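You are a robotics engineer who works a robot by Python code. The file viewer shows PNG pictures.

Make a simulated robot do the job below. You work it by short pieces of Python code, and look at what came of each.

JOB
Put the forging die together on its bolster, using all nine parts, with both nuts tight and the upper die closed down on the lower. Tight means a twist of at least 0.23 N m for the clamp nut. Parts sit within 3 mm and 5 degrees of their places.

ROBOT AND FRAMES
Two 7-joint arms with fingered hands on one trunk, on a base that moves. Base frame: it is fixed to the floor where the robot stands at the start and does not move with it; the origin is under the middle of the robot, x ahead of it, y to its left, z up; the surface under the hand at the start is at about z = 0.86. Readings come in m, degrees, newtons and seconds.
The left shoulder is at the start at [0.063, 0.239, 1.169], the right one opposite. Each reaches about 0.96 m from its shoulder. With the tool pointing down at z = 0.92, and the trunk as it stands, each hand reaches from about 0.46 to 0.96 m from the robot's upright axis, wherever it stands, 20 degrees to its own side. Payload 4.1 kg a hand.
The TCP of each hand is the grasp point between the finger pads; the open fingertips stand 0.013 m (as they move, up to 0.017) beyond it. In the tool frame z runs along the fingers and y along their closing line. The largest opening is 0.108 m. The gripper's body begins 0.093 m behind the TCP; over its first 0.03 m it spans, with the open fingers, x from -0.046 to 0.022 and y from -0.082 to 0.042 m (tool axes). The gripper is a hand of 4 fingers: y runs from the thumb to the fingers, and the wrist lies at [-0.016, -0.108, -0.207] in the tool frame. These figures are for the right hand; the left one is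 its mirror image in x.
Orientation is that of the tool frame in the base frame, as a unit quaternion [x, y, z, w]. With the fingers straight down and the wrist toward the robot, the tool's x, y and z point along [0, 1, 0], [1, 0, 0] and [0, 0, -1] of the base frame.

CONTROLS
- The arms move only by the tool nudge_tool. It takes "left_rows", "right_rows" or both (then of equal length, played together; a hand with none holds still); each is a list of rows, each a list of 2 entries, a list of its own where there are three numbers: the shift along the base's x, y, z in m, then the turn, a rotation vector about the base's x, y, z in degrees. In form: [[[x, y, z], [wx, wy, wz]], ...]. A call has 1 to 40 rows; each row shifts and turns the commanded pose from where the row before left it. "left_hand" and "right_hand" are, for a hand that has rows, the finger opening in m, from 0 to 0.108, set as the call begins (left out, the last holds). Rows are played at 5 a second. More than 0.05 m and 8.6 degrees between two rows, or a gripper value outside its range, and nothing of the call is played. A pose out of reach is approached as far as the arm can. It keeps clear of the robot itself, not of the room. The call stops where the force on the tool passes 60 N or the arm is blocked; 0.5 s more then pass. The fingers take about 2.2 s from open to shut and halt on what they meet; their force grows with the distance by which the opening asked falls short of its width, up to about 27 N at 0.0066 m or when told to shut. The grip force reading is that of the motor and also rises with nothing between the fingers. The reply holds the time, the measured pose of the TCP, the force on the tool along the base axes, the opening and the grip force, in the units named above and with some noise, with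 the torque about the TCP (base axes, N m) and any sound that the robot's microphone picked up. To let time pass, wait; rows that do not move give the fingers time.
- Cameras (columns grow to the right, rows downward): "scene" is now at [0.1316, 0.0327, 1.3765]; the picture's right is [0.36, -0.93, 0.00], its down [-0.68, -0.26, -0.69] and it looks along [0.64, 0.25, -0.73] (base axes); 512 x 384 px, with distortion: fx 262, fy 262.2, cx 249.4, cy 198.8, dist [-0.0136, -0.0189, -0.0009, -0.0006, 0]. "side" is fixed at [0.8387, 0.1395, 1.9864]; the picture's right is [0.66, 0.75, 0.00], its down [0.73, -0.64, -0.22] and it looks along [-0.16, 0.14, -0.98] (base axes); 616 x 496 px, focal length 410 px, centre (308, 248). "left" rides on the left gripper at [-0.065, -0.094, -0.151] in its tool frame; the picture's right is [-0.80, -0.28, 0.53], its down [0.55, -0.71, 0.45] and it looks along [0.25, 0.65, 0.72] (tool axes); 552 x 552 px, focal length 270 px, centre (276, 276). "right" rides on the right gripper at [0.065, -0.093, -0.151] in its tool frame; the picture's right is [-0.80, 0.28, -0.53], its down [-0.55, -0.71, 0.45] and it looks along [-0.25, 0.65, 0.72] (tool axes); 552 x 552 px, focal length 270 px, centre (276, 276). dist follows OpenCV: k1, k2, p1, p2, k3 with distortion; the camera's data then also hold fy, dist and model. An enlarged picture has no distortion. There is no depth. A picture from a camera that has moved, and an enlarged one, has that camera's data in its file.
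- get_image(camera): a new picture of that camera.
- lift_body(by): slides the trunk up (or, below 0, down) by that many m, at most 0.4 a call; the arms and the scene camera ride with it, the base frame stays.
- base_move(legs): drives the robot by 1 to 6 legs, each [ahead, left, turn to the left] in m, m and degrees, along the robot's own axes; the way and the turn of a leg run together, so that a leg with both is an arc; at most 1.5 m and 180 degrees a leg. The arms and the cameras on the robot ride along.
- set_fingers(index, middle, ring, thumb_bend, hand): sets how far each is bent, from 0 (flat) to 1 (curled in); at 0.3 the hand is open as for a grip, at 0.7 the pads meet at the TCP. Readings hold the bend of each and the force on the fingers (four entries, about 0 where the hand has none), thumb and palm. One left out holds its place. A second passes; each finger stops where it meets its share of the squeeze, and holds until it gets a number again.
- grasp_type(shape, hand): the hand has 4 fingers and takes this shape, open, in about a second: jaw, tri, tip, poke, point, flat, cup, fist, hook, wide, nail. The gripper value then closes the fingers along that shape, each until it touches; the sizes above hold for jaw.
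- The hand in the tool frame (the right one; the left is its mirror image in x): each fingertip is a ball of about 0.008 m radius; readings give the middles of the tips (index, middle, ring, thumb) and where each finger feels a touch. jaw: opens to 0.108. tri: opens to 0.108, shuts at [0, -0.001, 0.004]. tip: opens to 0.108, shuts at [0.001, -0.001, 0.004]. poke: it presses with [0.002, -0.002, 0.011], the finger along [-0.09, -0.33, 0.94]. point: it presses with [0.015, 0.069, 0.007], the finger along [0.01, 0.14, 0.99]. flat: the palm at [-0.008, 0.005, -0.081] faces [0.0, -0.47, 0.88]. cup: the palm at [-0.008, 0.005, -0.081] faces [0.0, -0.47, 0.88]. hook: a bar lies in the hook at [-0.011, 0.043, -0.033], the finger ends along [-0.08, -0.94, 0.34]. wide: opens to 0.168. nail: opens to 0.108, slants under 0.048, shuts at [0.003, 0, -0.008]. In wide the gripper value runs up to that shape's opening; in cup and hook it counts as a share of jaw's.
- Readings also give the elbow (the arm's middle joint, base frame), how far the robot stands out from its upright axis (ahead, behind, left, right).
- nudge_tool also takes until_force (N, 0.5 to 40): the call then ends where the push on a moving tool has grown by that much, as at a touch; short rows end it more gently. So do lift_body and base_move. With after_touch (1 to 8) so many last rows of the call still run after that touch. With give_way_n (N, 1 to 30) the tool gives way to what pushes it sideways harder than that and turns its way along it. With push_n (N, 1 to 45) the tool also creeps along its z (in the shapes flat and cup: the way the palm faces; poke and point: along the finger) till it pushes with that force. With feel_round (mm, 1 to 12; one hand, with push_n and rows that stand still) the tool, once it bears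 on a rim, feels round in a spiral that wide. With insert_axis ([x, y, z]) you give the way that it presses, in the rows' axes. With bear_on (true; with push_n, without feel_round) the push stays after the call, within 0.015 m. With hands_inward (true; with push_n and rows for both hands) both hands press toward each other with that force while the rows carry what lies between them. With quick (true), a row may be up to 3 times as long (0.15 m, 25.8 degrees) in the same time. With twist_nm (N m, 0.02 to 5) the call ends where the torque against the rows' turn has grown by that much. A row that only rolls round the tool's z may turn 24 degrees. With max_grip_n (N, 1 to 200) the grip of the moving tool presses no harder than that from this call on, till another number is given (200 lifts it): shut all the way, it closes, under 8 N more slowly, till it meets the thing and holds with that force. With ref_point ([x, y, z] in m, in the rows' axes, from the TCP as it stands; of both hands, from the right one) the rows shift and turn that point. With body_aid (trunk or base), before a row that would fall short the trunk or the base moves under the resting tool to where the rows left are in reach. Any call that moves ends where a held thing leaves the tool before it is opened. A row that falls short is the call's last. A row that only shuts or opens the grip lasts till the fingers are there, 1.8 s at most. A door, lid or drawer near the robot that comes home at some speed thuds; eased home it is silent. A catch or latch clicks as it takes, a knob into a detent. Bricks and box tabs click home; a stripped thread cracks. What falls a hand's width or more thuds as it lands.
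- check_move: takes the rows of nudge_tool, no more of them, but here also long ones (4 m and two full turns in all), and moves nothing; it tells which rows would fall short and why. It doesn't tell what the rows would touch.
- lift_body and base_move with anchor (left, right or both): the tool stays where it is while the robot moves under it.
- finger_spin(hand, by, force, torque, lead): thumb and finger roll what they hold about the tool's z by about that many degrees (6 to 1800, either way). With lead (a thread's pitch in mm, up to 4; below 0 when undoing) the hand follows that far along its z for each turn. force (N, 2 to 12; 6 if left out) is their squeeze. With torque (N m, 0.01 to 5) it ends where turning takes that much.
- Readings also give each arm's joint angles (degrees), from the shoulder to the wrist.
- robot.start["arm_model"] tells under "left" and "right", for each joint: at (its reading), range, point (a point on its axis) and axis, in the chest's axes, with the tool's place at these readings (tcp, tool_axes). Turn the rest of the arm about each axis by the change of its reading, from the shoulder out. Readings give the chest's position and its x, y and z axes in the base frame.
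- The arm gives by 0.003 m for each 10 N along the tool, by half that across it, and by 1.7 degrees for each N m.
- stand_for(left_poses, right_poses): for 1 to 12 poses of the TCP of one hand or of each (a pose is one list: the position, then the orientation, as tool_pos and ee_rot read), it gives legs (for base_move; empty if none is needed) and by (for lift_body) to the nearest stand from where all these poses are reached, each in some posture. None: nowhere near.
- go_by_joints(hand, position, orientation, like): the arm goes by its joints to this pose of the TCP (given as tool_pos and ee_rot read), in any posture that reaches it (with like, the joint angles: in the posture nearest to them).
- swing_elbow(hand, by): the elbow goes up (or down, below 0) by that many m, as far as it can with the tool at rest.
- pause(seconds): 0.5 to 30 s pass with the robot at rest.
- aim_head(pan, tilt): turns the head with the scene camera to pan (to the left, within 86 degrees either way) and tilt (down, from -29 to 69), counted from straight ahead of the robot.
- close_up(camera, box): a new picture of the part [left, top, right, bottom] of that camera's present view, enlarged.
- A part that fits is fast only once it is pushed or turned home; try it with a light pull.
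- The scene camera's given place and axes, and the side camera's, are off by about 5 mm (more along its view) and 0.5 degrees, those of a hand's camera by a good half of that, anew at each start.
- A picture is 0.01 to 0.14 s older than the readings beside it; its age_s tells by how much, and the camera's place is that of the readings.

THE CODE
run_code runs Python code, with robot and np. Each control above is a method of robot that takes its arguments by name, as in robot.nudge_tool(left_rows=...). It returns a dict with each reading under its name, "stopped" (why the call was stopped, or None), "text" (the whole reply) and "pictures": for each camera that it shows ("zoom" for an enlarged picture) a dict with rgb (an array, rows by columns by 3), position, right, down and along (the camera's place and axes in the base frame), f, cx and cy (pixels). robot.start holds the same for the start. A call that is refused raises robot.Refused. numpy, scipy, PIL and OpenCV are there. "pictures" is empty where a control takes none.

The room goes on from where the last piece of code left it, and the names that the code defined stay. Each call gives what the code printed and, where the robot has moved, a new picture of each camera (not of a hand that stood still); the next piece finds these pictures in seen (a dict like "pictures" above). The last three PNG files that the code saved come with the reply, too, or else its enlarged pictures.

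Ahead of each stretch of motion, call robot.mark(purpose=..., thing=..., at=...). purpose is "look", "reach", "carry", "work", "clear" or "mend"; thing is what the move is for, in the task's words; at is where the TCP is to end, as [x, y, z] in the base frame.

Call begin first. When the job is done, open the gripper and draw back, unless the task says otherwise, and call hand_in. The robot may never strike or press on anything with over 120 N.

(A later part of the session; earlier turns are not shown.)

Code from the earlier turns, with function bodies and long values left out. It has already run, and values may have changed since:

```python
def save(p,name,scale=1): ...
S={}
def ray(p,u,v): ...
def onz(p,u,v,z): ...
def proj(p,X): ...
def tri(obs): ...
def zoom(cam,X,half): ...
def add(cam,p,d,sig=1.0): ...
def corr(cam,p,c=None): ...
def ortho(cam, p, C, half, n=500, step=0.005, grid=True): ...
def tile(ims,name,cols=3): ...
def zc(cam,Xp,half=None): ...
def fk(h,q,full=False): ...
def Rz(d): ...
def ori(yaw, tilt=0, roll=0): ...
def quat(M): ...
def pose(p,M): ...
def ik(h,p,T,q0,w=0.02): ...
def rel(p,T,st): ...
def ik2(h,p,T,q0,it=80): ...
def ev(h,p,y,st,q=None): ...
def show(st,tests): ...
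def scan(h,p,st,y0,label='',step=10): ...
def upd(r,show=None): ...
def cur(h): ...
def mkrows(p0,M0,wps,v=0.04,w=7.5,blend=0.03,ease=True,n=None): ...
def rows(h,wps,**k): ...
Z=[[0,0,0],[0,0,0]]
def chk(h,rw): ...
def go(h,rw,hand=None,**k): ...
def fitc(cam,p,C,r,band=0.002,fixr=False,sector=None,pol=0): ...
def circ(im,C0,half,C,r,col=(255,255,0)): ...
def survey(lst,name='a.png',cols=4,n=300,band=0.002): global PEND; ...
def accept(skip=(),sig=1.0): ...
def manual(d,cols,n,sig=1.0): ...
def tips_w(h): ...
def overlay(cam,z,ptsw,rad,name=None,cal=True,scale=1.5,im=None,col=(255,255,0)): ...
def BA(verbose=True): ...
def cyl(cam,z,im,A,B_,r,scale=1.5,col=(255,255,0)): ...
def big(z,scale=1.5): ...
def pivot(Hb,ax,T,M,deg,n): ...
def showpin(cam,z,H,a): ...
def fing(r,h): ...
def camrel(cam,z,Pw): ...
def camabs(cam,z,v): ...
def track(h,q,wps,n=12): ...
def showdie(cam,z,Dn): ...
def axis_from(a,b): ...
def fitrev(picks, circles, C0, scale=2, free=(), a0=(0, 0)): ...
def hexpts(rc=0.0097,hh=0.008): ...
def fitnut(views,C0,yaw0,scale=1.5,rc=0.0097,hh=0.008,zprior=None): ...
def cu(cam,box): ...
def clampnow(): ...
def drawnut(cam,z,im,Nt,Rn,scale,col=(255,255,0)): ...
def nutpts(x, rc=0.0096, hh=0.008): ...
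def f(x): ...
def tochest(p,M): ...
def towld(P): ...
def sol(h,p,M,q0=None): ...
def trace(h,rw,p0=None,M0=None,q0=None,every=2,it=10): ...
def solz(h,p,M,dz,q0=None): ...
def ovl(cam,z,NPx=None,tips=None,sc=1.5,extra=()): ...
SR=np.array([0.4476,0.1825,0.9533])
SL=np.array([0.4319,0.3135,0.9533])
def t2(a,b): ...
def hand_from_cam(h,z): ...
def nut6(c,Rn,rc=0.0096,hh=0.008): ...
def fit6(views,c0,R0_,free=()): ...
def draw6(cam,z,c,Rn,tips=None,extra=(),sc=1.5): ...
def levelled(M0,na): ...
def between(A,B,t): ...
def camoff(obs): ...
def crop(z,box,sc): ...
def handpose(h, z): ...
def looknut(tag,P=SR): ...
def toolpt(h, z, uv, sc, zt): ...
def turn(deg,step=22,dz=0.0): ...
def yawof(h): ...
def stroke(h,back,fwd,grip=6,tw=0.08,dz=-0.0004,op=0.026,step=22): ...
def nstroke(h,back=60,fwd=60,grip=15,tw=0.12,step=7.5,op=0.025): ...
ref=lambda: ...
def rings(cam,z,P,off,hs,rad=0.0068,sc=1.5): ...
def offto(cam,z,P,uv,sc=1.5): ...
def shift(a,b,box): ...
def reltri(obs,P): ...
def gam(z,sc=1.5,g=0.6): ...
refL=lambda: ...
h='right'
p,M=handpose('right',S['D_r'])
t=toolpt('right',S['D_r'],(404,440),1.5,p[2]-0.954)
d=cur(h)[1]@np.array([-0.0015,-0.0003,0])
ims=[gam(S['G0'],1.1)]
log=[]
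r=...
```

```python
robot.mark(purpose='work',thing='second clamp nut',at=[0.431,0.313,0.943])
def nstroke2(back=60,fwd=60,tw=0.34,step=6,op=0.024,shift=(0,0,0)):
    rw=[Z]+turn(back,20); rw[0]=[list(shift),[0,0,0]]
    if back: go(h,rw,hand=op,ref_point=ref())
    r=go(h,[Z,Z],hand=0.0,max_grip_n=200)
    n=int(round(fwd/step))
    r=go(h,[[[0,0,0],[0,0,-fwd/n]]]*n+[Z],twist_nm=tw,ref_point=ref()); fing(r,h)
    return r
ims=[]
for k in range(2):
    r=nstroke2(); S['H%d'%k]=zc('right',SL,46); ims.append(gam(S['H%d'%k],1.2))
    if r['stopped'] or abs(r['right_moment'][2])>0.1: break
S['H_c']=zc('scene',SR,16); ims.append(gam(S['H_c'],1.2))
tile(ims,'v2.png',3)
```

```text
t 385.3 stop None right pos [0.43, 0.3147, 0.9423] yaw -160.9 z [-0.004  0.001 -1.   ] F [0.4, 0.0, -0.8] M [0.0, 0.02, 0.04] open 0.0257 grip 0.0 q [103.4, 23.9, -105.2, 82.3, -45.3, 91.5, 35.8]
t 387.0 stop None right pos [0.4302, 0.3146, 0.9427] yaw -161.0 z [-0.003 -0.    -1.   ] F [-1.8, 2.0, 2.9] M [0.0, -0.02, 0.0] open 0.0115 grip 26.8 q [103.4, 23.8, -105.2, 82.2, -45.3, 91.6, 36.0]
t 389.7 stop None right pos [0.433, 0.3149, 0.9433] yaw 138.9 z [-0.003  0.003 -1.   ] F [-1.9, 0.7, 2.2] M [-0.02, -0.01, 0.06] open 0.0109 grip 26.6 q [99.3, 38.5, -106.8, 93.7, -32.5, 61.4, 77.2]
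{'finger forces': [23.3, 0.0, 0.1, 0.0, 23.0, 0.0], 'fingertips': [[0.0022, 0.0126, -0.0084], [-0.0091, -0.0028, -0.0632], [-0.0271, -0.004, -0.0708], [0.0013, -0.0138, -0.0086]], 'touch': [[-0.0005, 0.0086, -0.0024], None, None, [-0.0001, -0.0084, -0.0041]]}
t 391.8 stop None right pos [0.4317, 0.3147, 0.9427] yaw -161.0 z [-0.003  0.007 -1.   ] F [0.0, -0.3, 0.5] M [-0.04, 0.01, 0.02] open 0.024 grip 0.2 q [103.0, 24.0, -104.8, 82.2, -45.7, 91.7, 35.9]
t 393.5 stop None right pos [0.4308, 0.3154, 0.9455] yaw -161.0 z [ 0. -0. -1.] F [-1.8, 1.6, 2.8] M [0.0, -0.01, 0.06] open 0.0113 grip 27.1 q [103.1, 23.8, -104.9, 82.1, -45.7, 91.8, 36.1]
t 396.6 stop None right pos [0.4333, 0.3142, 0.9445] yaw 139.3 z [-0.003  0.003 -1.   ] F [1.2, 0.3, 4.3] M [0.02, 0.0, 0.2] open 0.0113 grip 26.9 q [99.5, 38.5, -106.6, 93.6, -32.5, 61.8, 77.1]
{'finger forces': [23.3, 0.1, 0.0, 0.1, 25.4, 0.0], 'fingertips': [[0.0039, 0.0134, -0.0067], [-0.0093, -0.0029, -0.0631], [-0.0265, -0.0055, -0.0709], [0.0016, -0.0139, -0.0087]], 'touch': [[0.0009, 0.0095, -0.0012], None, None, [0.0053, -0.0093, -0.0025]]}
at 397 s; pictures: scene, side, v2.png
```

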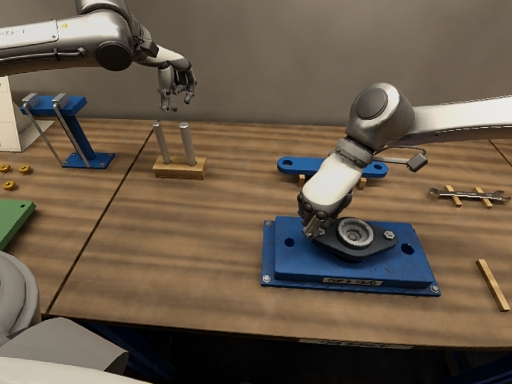

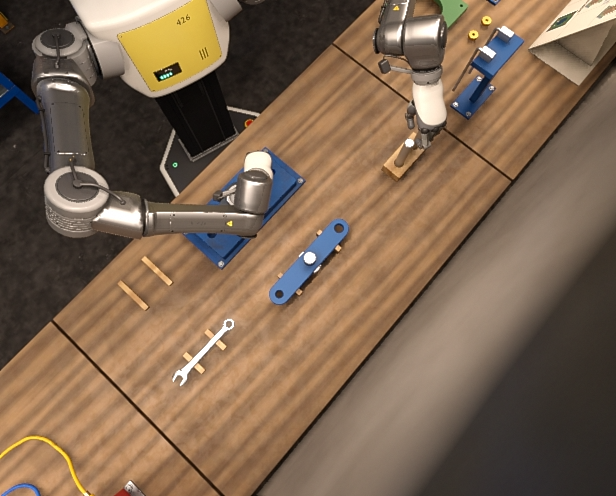

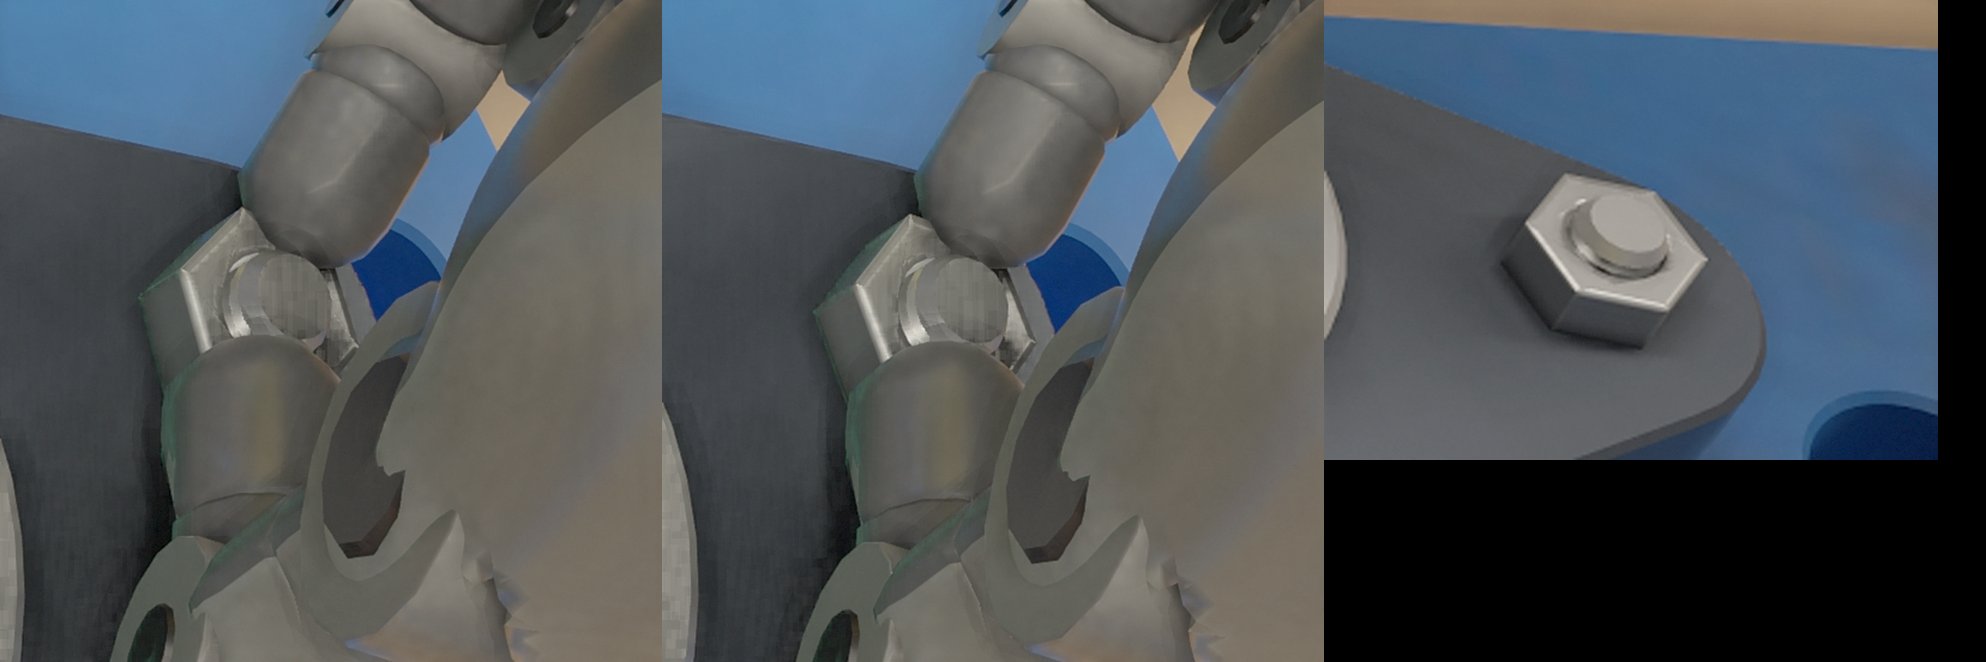

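```python
robot.mark(purpose='work',thing='second clamp nut',at=[0.431,0.313,0.943])
rw=[[[0,0,-0.0004],[0,0,0]]]+turn(66,20)
go(h,rw,hand=0.024,ref_point=ref())
r=go(h,[Z,Z],hand=0.0,max_grip_n=200); fing(r,h)
S['I0']=zc('right',SL,46); ims=[gam(S['I0'],1.1)]; log=[]
for k,n in enumerate((5,3,3,3)):
    r=go(h,[[[0,0,0],[0,0,-4]]]*n+[Z],twist_nm=max(0.05,0.37-(log[-1] if log else 0)),ref_point=ref()); fing(r,h); log.append(r['right_moment'][2])
    S['I%d'%(k+1)]=zc('right',SL,46); ims.append(gam(S['I%d'%(k+1)],1.1))
    if r['stopped'] or log[-1]>0.31 or log[-1]<max(log)-0.05: break
print(log); tile(ims,'v2.png',3)
```

```text
t 399.9 stop None right pos [0.4306, 0.3158, 0.9433] yaw -155.2 z [-0.007 -0.    -1.   ] F [-0.9, 1.1, 3.1] M [-0.06, 0.07, -0.02] open 0.0251 grip 0.2 q [103.6, 22.8, -104.6, 82.0, -47.6, 93.7, 32.2]
t 401.3 stop None right pos [0.4313, 0.3143, 0.9428] yaw -155.3 z [-0.004 -0.002 -1.   ] F [-0.9, -0.2, 2.7] M [-0.04, -0.03, 0.12] open 0.0079 grip 27.0 q [103.7, 22.8, -104.6, 82.1, -47.7, 93.7, 32.4]
{'mean force': [-0.89, 0.46, 2.56], 'finger forces': [17.5, 0.1, 0.1, 0.1, 17.0, 0.1], 'fingertips': [[0.0017, 0.0123, -0.0072], [-0.0093, -0.0034, -0.0546], [-0.0276, -0.0086, -0.0618], [0.0006, -0.013, -0.0094]], 'touch': [[-0.0018, 0.0088, -0.0003], None, None, [0.0046, -0.009, -0.0003]]}
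t 403.0 stop None right pos [0.4305, 0.3149, 0.9443] yaw -174.6 z [-0.004 -0.002 -1.   ] F [-2.4, 2.4, 4.5] M [-0.03, 0.0, 0.31] open 0.0056 grip 27.1 q [101.6, 26.5, -104.6, 82.9, -41.6, 87.5, 45.9]
{'finger forces': [26.5, 0.0, 0.1, 0.0, 25.9, 0.0], 'fingertips': [[0.0031, 0.0123, -0.0069], [-0.0086, -0.002, -0.0638], [-0.028, -0.0038, -0.071], [0.0009, -0.0133, -0.0081]], 'touch': [[-0.0006, 0.0085, -0.0003], None, None, [0.0055, -0.0094, 0.0004]]}
t 404.3 stop None right pos [0.4318, 0.3164, 0.9441] yaw 173.4 z [-0.004 -0.001 -1.   ] F [-2.2, 6.7, 3.6] M [-0.03, 0.0, 0.19] open 0.0054 grip 26.8 q [100.4, 29.4, -104.5, 84.6, -38.6, 82.2, 54.2]
{'finger forces': [26.3, 0.1, 0.1, 0.0, 25.7, 0.0], 'fingertips': [[0.0022, 0.0118, -0.0068], [-0.0086, -0.002, -0.0638], [-0.028, -0.0038, -0.071], [0.0009, -0.0133, -0.0081]], 'touch': [[0.0034, 0.0089, 0.001], None, None, [0.0053, -0.0103, 0.0004]]}
[0.31, 0.19]
at 404 s; pictures: scene, right, side, v2.png
```

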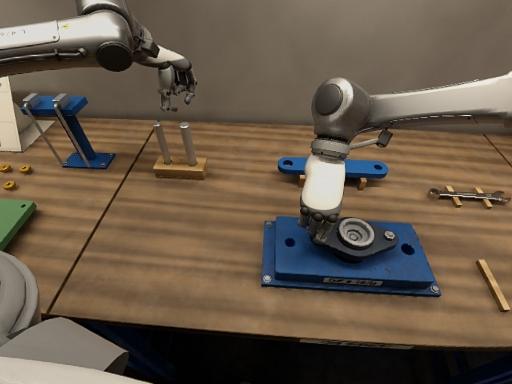

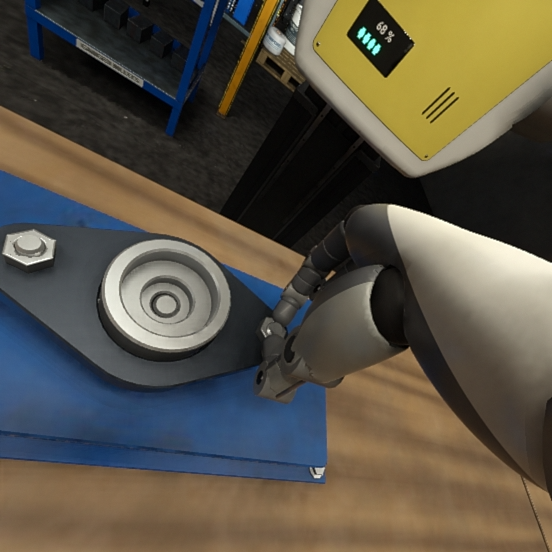

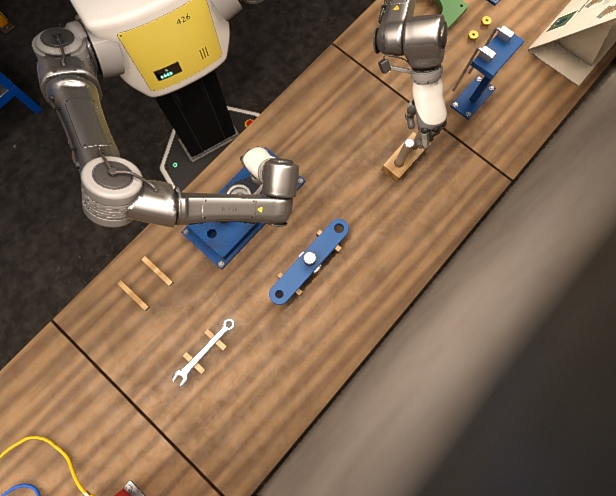

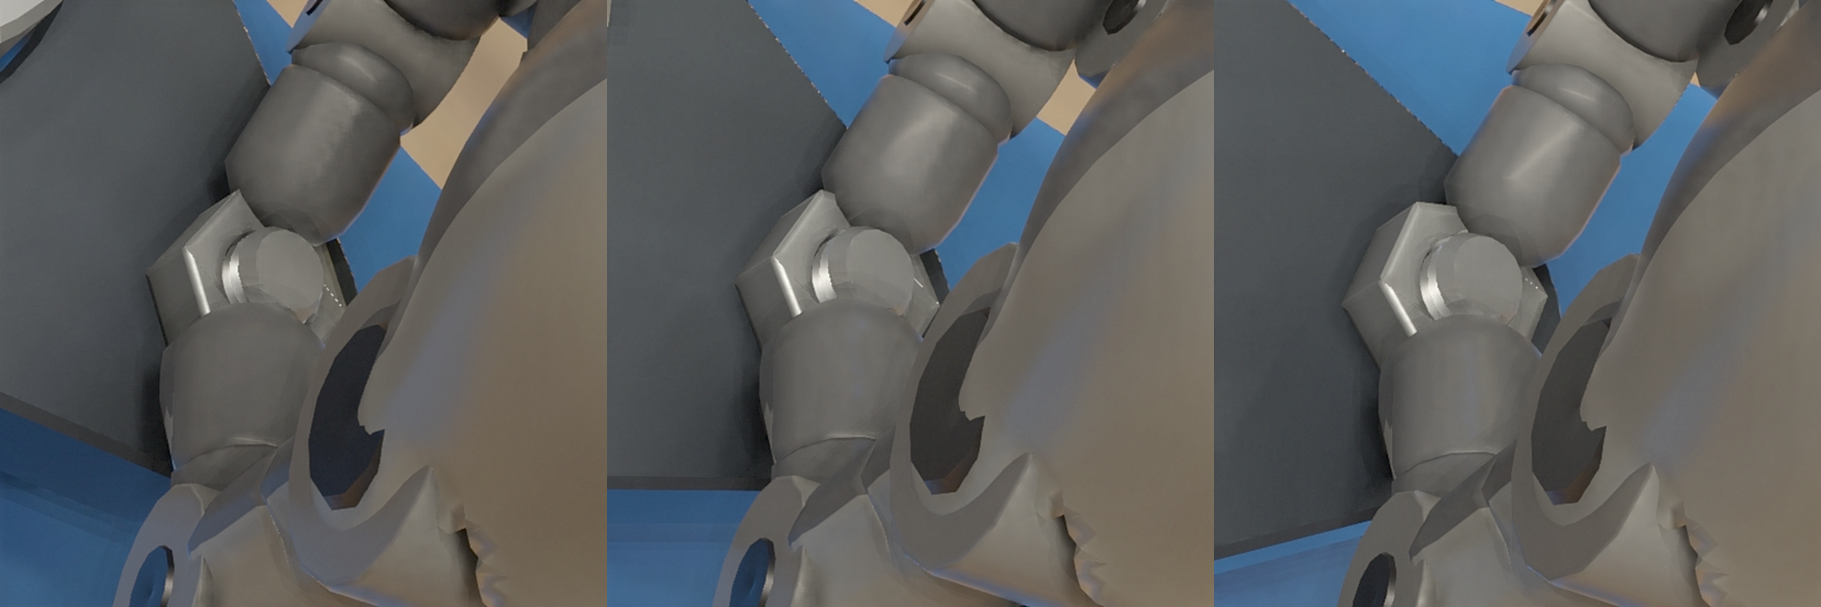

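```python
def edgeyaw(cam,z,a,b,sc,zt=0.950):
    q=corr(cam,z); A=onz(q,a[0]/sc,a[1]/sc,zt); B=onz(q,b[0]/sc,b[1]/sc,zt); return np.degrees(np.arctan2(*(B-A)[[1,0]]))
for k,a,b,sc in(('H0',(182,270),(207,352),1.2),('H1',(858-662,286),(890-662,358),1.2),('I0',(188,250),(206,315),1.1),('I1',(775-607,258),(798-607,316),1.1),('I2',(1382-1214,282),(1416-1214,334),1.1)):
    M=handpose('right',S[k])[1]; hy=np.degrees(np.arctan2(M[1,1],M[0,1])); e=edgeyaw('right',S[k],a,b,sc); print(k,'hand %.1f nut edge %.1f mod60 %.1f'%(hy,e,e%60))
tile([crop(S[k],(100,150,360,350),3) for k in('H1','I0','I1','I2')],'v2.png',2)
```

```text
H0 hand 139.0 nut edge -1.0 mod60 59.0
H1 hand 139.3 nut edge 8.1 mod60 8.1
I0 hand -155.3 nut edge 62.7 mod60 2.7
I1 hand -174.6 nut edge 51.1 mod60 51.1
I2 hand 173.3 nut edge 53.6 mod60 53.6
at 404 s; pictures: v2.png
```

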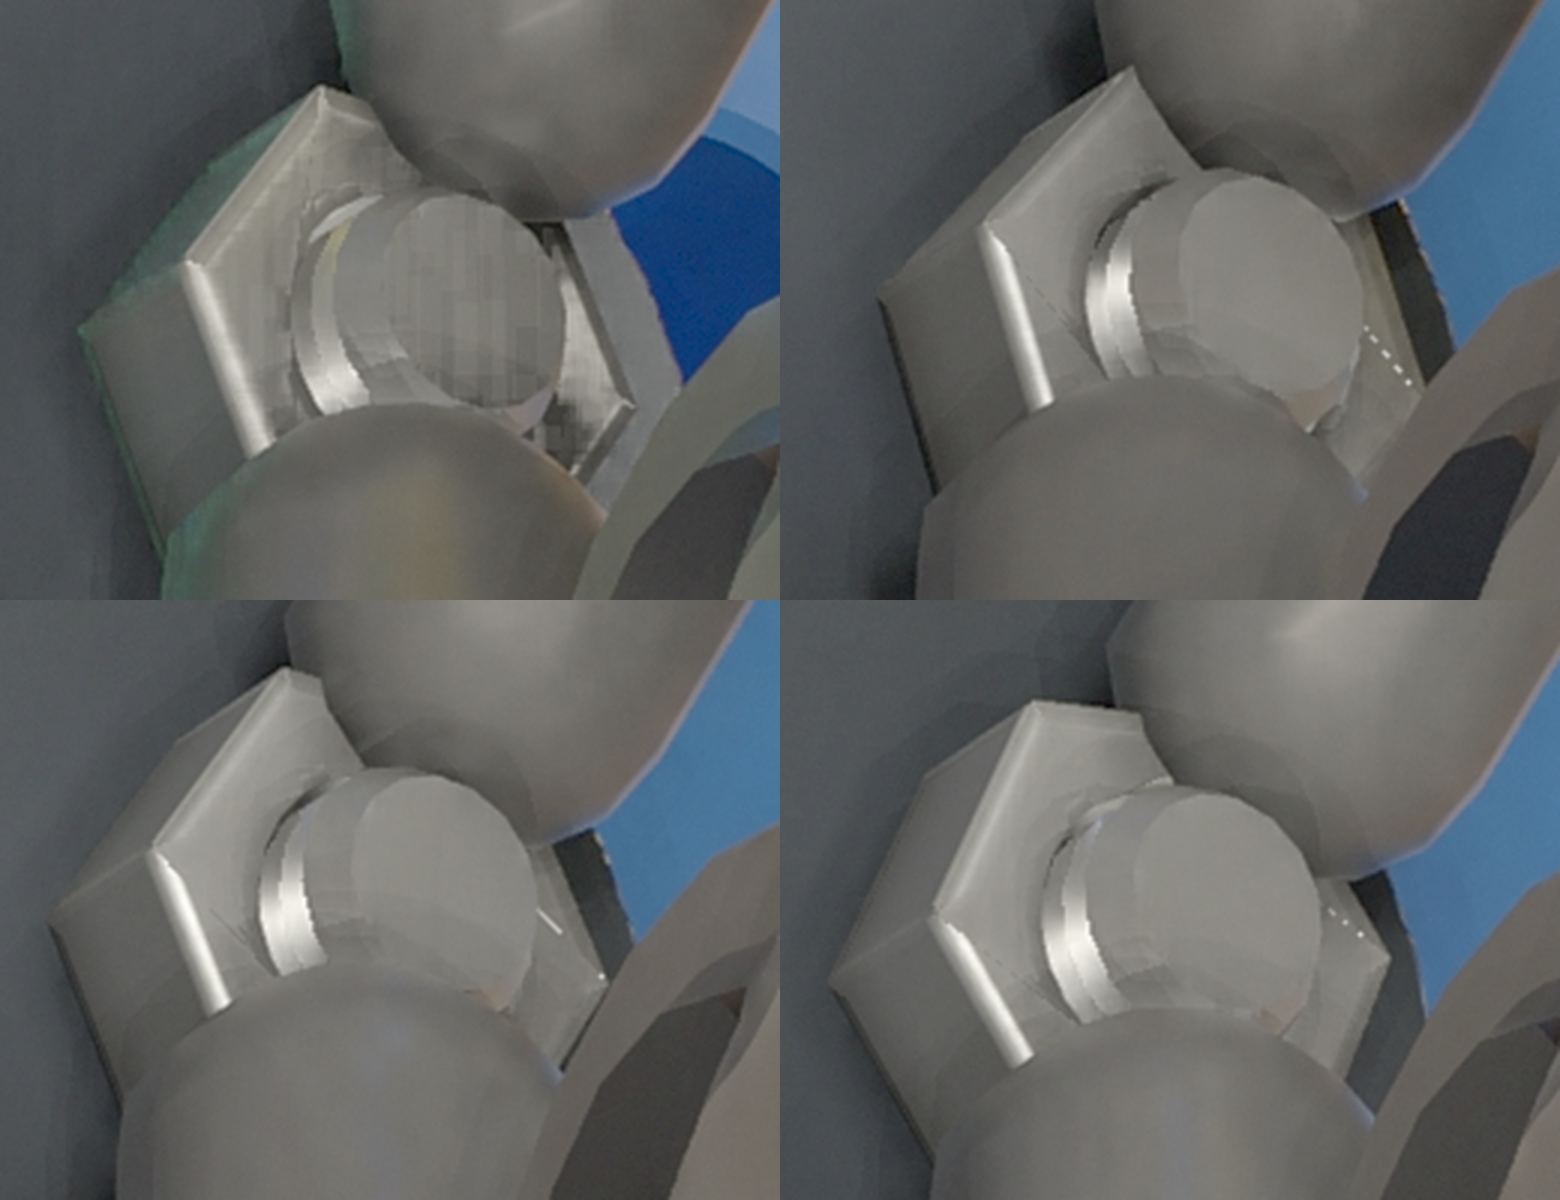

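```python
cv=lambda uv:(uv[0]/3+100,uv[1]/3+150)
for k,o0,o1,o4 in(('H1',(322,85),(185,263),(634,405)),('I0',(353,65),(205,224),None),('I1',(288,66),(151,250),(607,380)),('I2',(253,101),(152,311),(609,358))):
    print(k,'%.1f'%(edgeyaw('right',S[k],cv(o0),cv(o1),1)%60), '' if o4 is None else '%.1f'%(edgeyaw('right',S[k],cv(o4),cv(o1),1)%60))
S['J_R']=zc('right',SR,46); S['J_Rc']=zc('scene',SR,14); S['J_Rs']=zc('side',SR,14)
tile([gam(S['J_R']),gam(S['J_Rc']),gam(S['J_Rs'])],'v2.png',2)
```

```text
H1 4.0 4.2
I0 4.7 
I1 50.8 51.8
I2 48.5 49.1
at 404 s; pictures: v2.png
```

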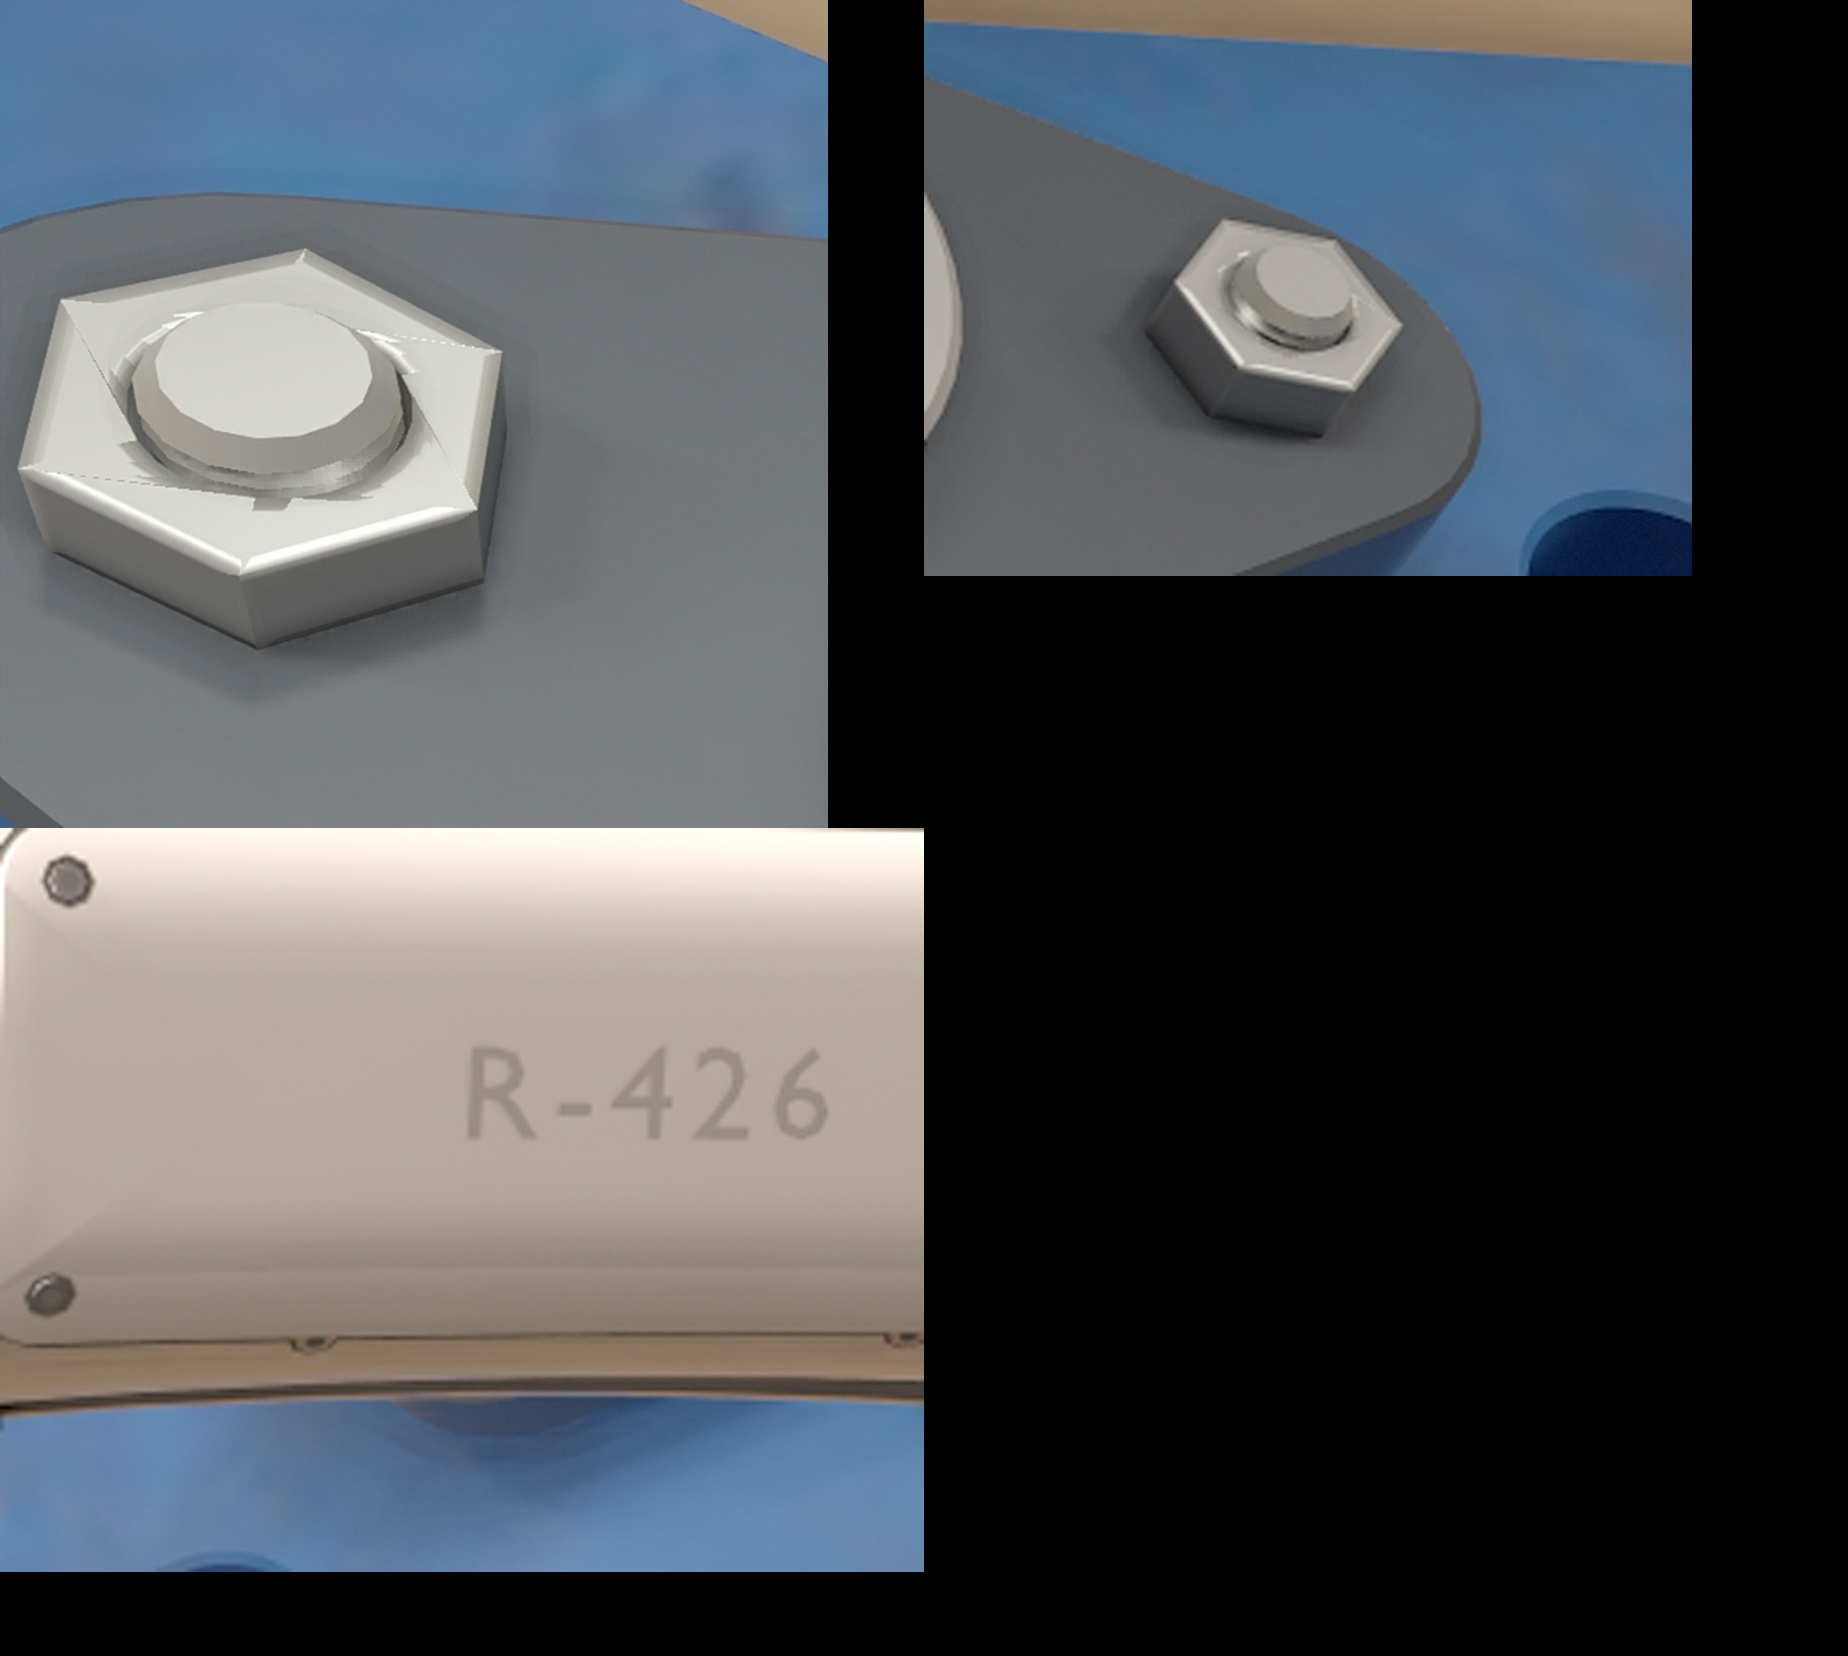

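```python
tp=[(305,248),(501,350),(477,509),(241,574),(18,468),(62,298)]
q=corr('right',S['J_R']); W=np.array([onz(q,u/1.5,v/1.5,0.950) for u,v in tp]); C=W.mean(0); an=np.degrees(np.arctan2(W[:,1]-C[1],W[:,0]-C[0])); fl=(an+30)%60; print(C,np.round(fl,1))
fy=np.median(fl); y0=fy-180 if fy-180<-128 else fy-240
print('start yaw',y0)
M1=ori(y0); T=np.array([0.4466,0.1830,0.948])-M1@np.array([0.002,0,0]); p_,M_=cur(h)
rw=[Z]+rows(h,[(p_+[0,0,0.024],M_),(T+[0,0,0.02],M1),(T,M1)],blend=0.012,v=0.03)+[Z]
c=chk(h,rw); assert 'every row' in c['text']
robot.mark(purpose='reach',thing='first clamp nut',at=T.tolist())
r=go(h,rw,hand=0.027)
S['K0']=zc('right',SR,46); S['K0L']=zc('right',SL,30); tile([gam(S['K0']),gam(S['K0L'])],'v2.png',2)
```

```text
[0.4464 0.1798 0.95  ] [56.7 56.9 56.2 56.8 56.8 56.2]
start yaw -183.2290659270704
10 rows: every row is in reach
right fingertips at the last pose, as now bent (base frame): [[0.434, 0.182, 0.954], [0.449, 0.192, 1.011], [0.452, 0.21, 1.018], [0.459, 0.181, 0.955]]
t 408.9 stop None right pos [0.4469, 0.1833, 0.9463] yaw 176.3 z [ 0.004  0.001 -1.   ] F [-0.5, -0.1, 0.1] M [0.02, 0.03, -0.04] open 0.0282 grip 0.0 q [98.3, 43.8, -106.9, 87.7, -44.9, 88.4, 42.6]
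at 409 s; pictures: scene, right, side, v2.png
```

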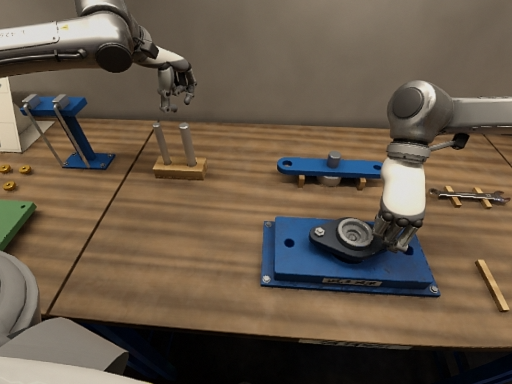

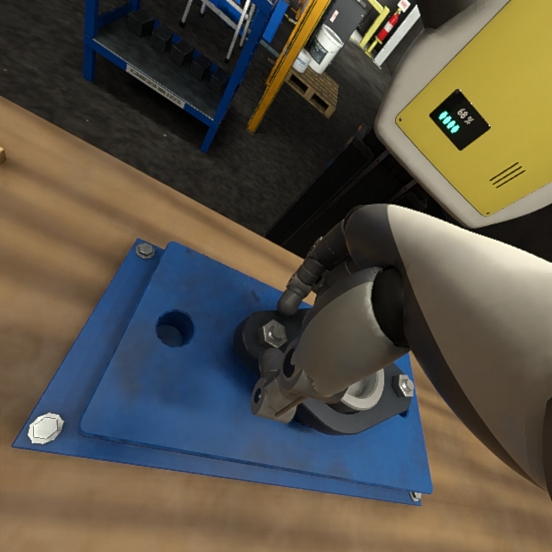

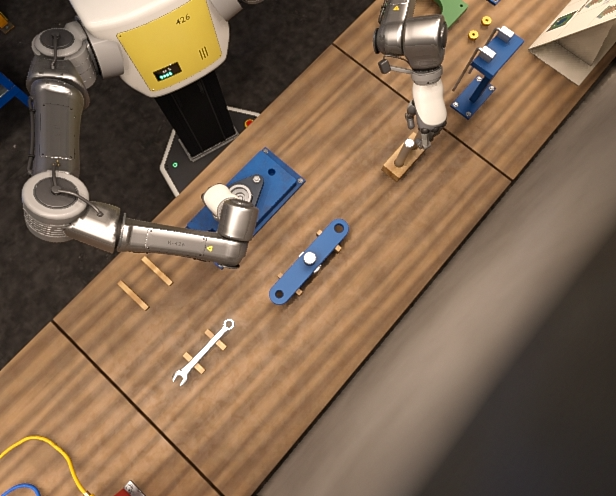

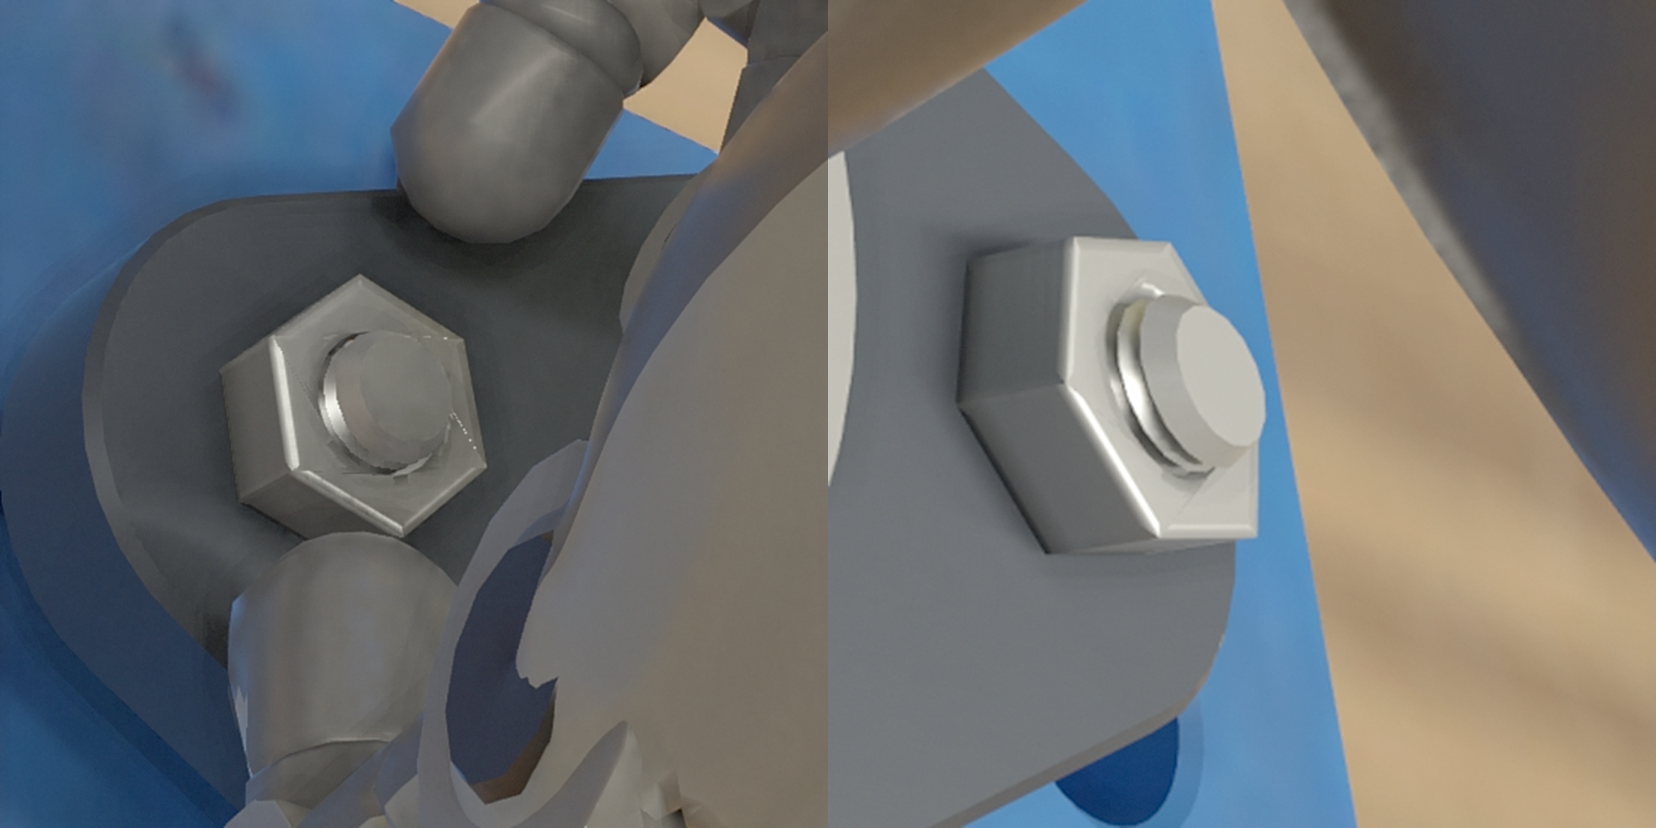

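```python
t_ref=toolpt('right',S['I0'],(287,267),1.1,handpose('right',S['I0'])[0][2]-0.954)
p,M=handpose('right',S['K0']); t=toolpt('right',S['K0'],(404,385),1.5,p[2]-0.954); print(t_ref,t,p)
d=M@np.array([t[0]-t_ref[0],t[1]-t_ref[1],0]); print(d); d=np.clip(d,-0.0015,0.0015)*0.7
robot.mark(purpose='work',thing='first clamp nut',at=[0.4467,0.183,0.943])
r=go(h,[[[d[0],d[1],-0.001],[0,0,0]]]+[[[0,0,-0.001],[0,0,0]]]*6,until_force=2.0,hand=0.024)
r=go(h,[Z,Z],hand=0.0,max_grip_n=200); fing(r,h)
r=go(h,[[[0,0,0],[0,0,-4.5]]]*6+[Z],twist_nm=0.3,ref_point=ref()); fing(r,h)
S['K1']=zc('right',SR,46); ims=[gam(S['K1'],1.1)]
if r['stopped'] is None and r['right_moment'][2]<0.17:
    r=nstroke2(back=62,fwd=60,tw=0.27); S['K2']=zc('right',SR,46); ims.append(gam(S['K2'],1.1))
tile(ims,'v2.png',3)
```

```text
[ 0.002   0.0006 -0.011 ] [ 0.0014  0.     -0.0078] [0.4442 0.1845 0.9462]
[0.0007 0.0006 0.    ]
t 410.8 stop None right pos [0.4474, 0.1849, 0.9425] yaw 176.1 z [ 0.003  0.003 -1.   ] F [-1.3, 4.6, 10.3] M [0.06, 0.29, -0.13] open 0.0246 grip 0.0 q [97.8, 43.4, -107.0, 87.2, -45.0, 88.3, 42.5]
t 411.9 stop None right pos [0.4464, 0.1847, 0.9426] yaw 176.1 z [ 0.004  0.001 -1.   ] F [-2.2, 0.5, 6.1] M [-0.03, -0.16, 0.05] open 0.0068 grip 18.8 q [98.0, 43.5, -106.9, 87.3, -45.0, 88.3, 42.6]
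{'mean force': [-0.87, 1.4, 8.14], 'finger forces': [0.0, 0.0, 0.1, 0.0, 0.0, 0.0], 'fingertips': [[0.0031, 0.0119, -0.0067], [-0.0082, -0.0034, -0.0503], [-0.0268, -0.0075, -0.0589], [0.0008, -0.0147, -0.008]]}
t 413.9 stop None right pos [0.4481, 0.185, 0.944] yaw 149.5 z [ 0.  0. -1.] F [-2.2, -1.8, 8.7] M [0.0, 0.02, 0.1] open 0.0073 grip 26.6 q [95.6, 49.7, -106.7, 90.5, -38.5, 76.9, 60.5]
{'finger forces': [27.6, 0.0, 0.0, 0.0, 26.8, 0.0], 'fingertips': [[0.0033, 0.0116, -0.0072], [-0.0081, -0.0026, -0.0643], [-0.0266, -0.0052, -0.0708], [0.0006, -0.0118, -0.0093]], 'touch': [[-0.001, 0.0091, -0.0014], None, None, [0.002, -0.0081, -0.0011]]}
t 417.7 stop None right pos [0.4455, 0.1835, 0.9429] yaw -149.0 z [-0.003  0.006 -1.   ] F [-1.7, 1.3, 4.3] M [-0.09, -0.09, 0.0] open 0.0257 grip 0.1 q [100.2, 38.0, -105.4, 88.8, -58.7, 97.5, 19.8]
t 418.6 stop None right pos [0.4458, 0.1835, 0.943] yaw -148.9 z [ 0. -0. -1.] F [0.4, 2.3, 5.2] M [-0.07, -0.1, 0.0] open 0.0109 grip 0.1 q [100.3, 37.9, -105.4, 88.8, -58.8, 97.5, 20.0]
t 421.7 stop None right pos [0.4494, 0.1829, 0.9394] yaw 151.1 z [-0.008 -0.01  -1.   ] F [4.7, 3.4, 1.1] M [-0.65, 0.4, -0.31] open 0.0094 grip 27.0 q [95.6, 49.0, -106.7, 89.9, -39.0, 78.3, 59.8]
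{'finger forces': [29.8, 0.1, 0.0, 0.0, 28.1, 0.0], 'fingertips': [[0.0031, 0.0099, -0.0094], [-0.009, -0.0028, -0.062], [-0.027, -0.0046, -0.0706], [0.0028, -0.0097, -0.0103]], 'touch': [[0.0028, 0.0094, -0.0081], None, None, [0.0025, -0.0083, -0.0087]]}
at 422 s; pictures: scene, right, side, v2.png
```

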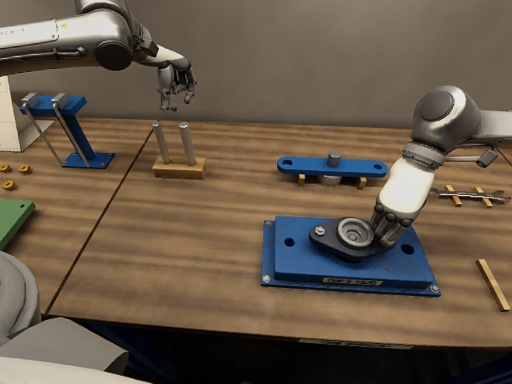

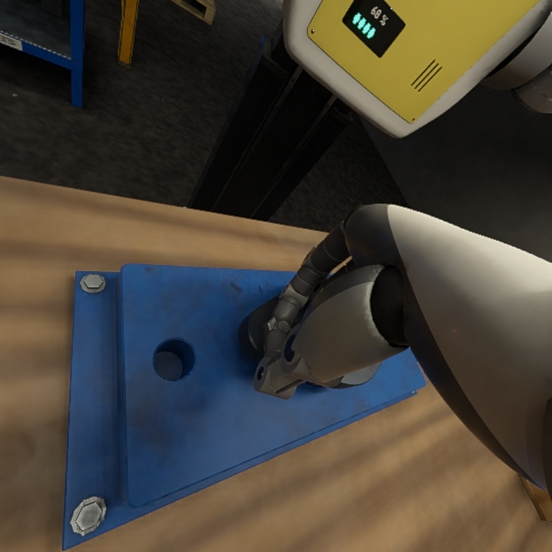

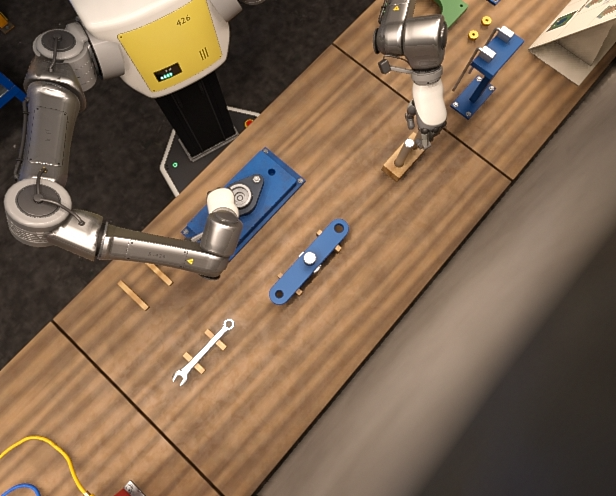

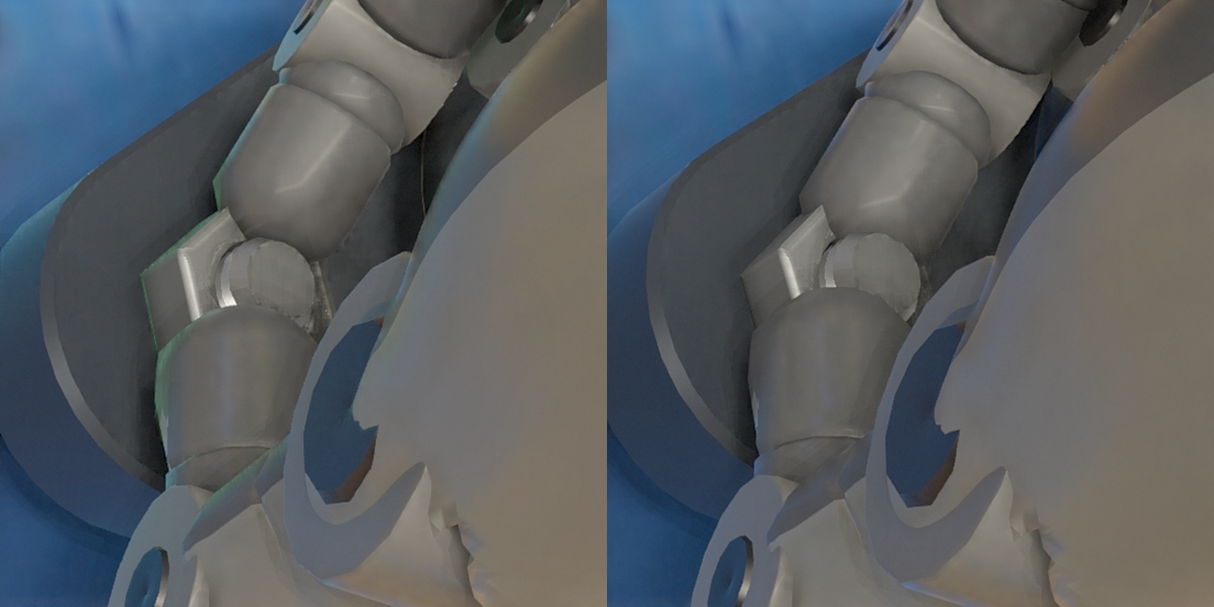

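```python
robot.mark(purpose='mend',thing='first clamp nut',at=[0.4467,0.183,0.946])
r=go(h,[Z,Z,Z],hand=0.026); fing(r,h); print(r.get('heard'))
S['L0']=zc('right',SR,46); S['L0c']=zc('scene',SL+[0,-0.04,0],40); tile([gam(S['L0']),gam(S['L0c'])],'v2.png',2)
```

```text
t 423.8 stop None right pos [0.4493, 0.1846, 0.9425] yaw 150.9 z [-0.012 -0.012 -1.   ] F [0.8, 3.0, 8.0] M [0.09, 0.15, -0.12] open 0.026 grip 0.0 q [95.8, 48.9, -106.6, 89.7, -38.6, 78.7, 60.0]
{'mean force': [0.92, 1.86, 2.72], 'finger forces': [0.7, 0.0, 0.0, 0.0, 0.3, 0.0], 'fingertips': [[0.0019, 0.0214, -0.0082], [-0.0103, -0.0034, -0.0516], [-0.0273, -0.0085, -0.0592], [0.0009, -0.0209, -0.009]], 'touch': [[0.0062, 0.0195, 0.0012], None, None, None]}
None
at 424 s; pictures: scene, right, side, v2.png
```

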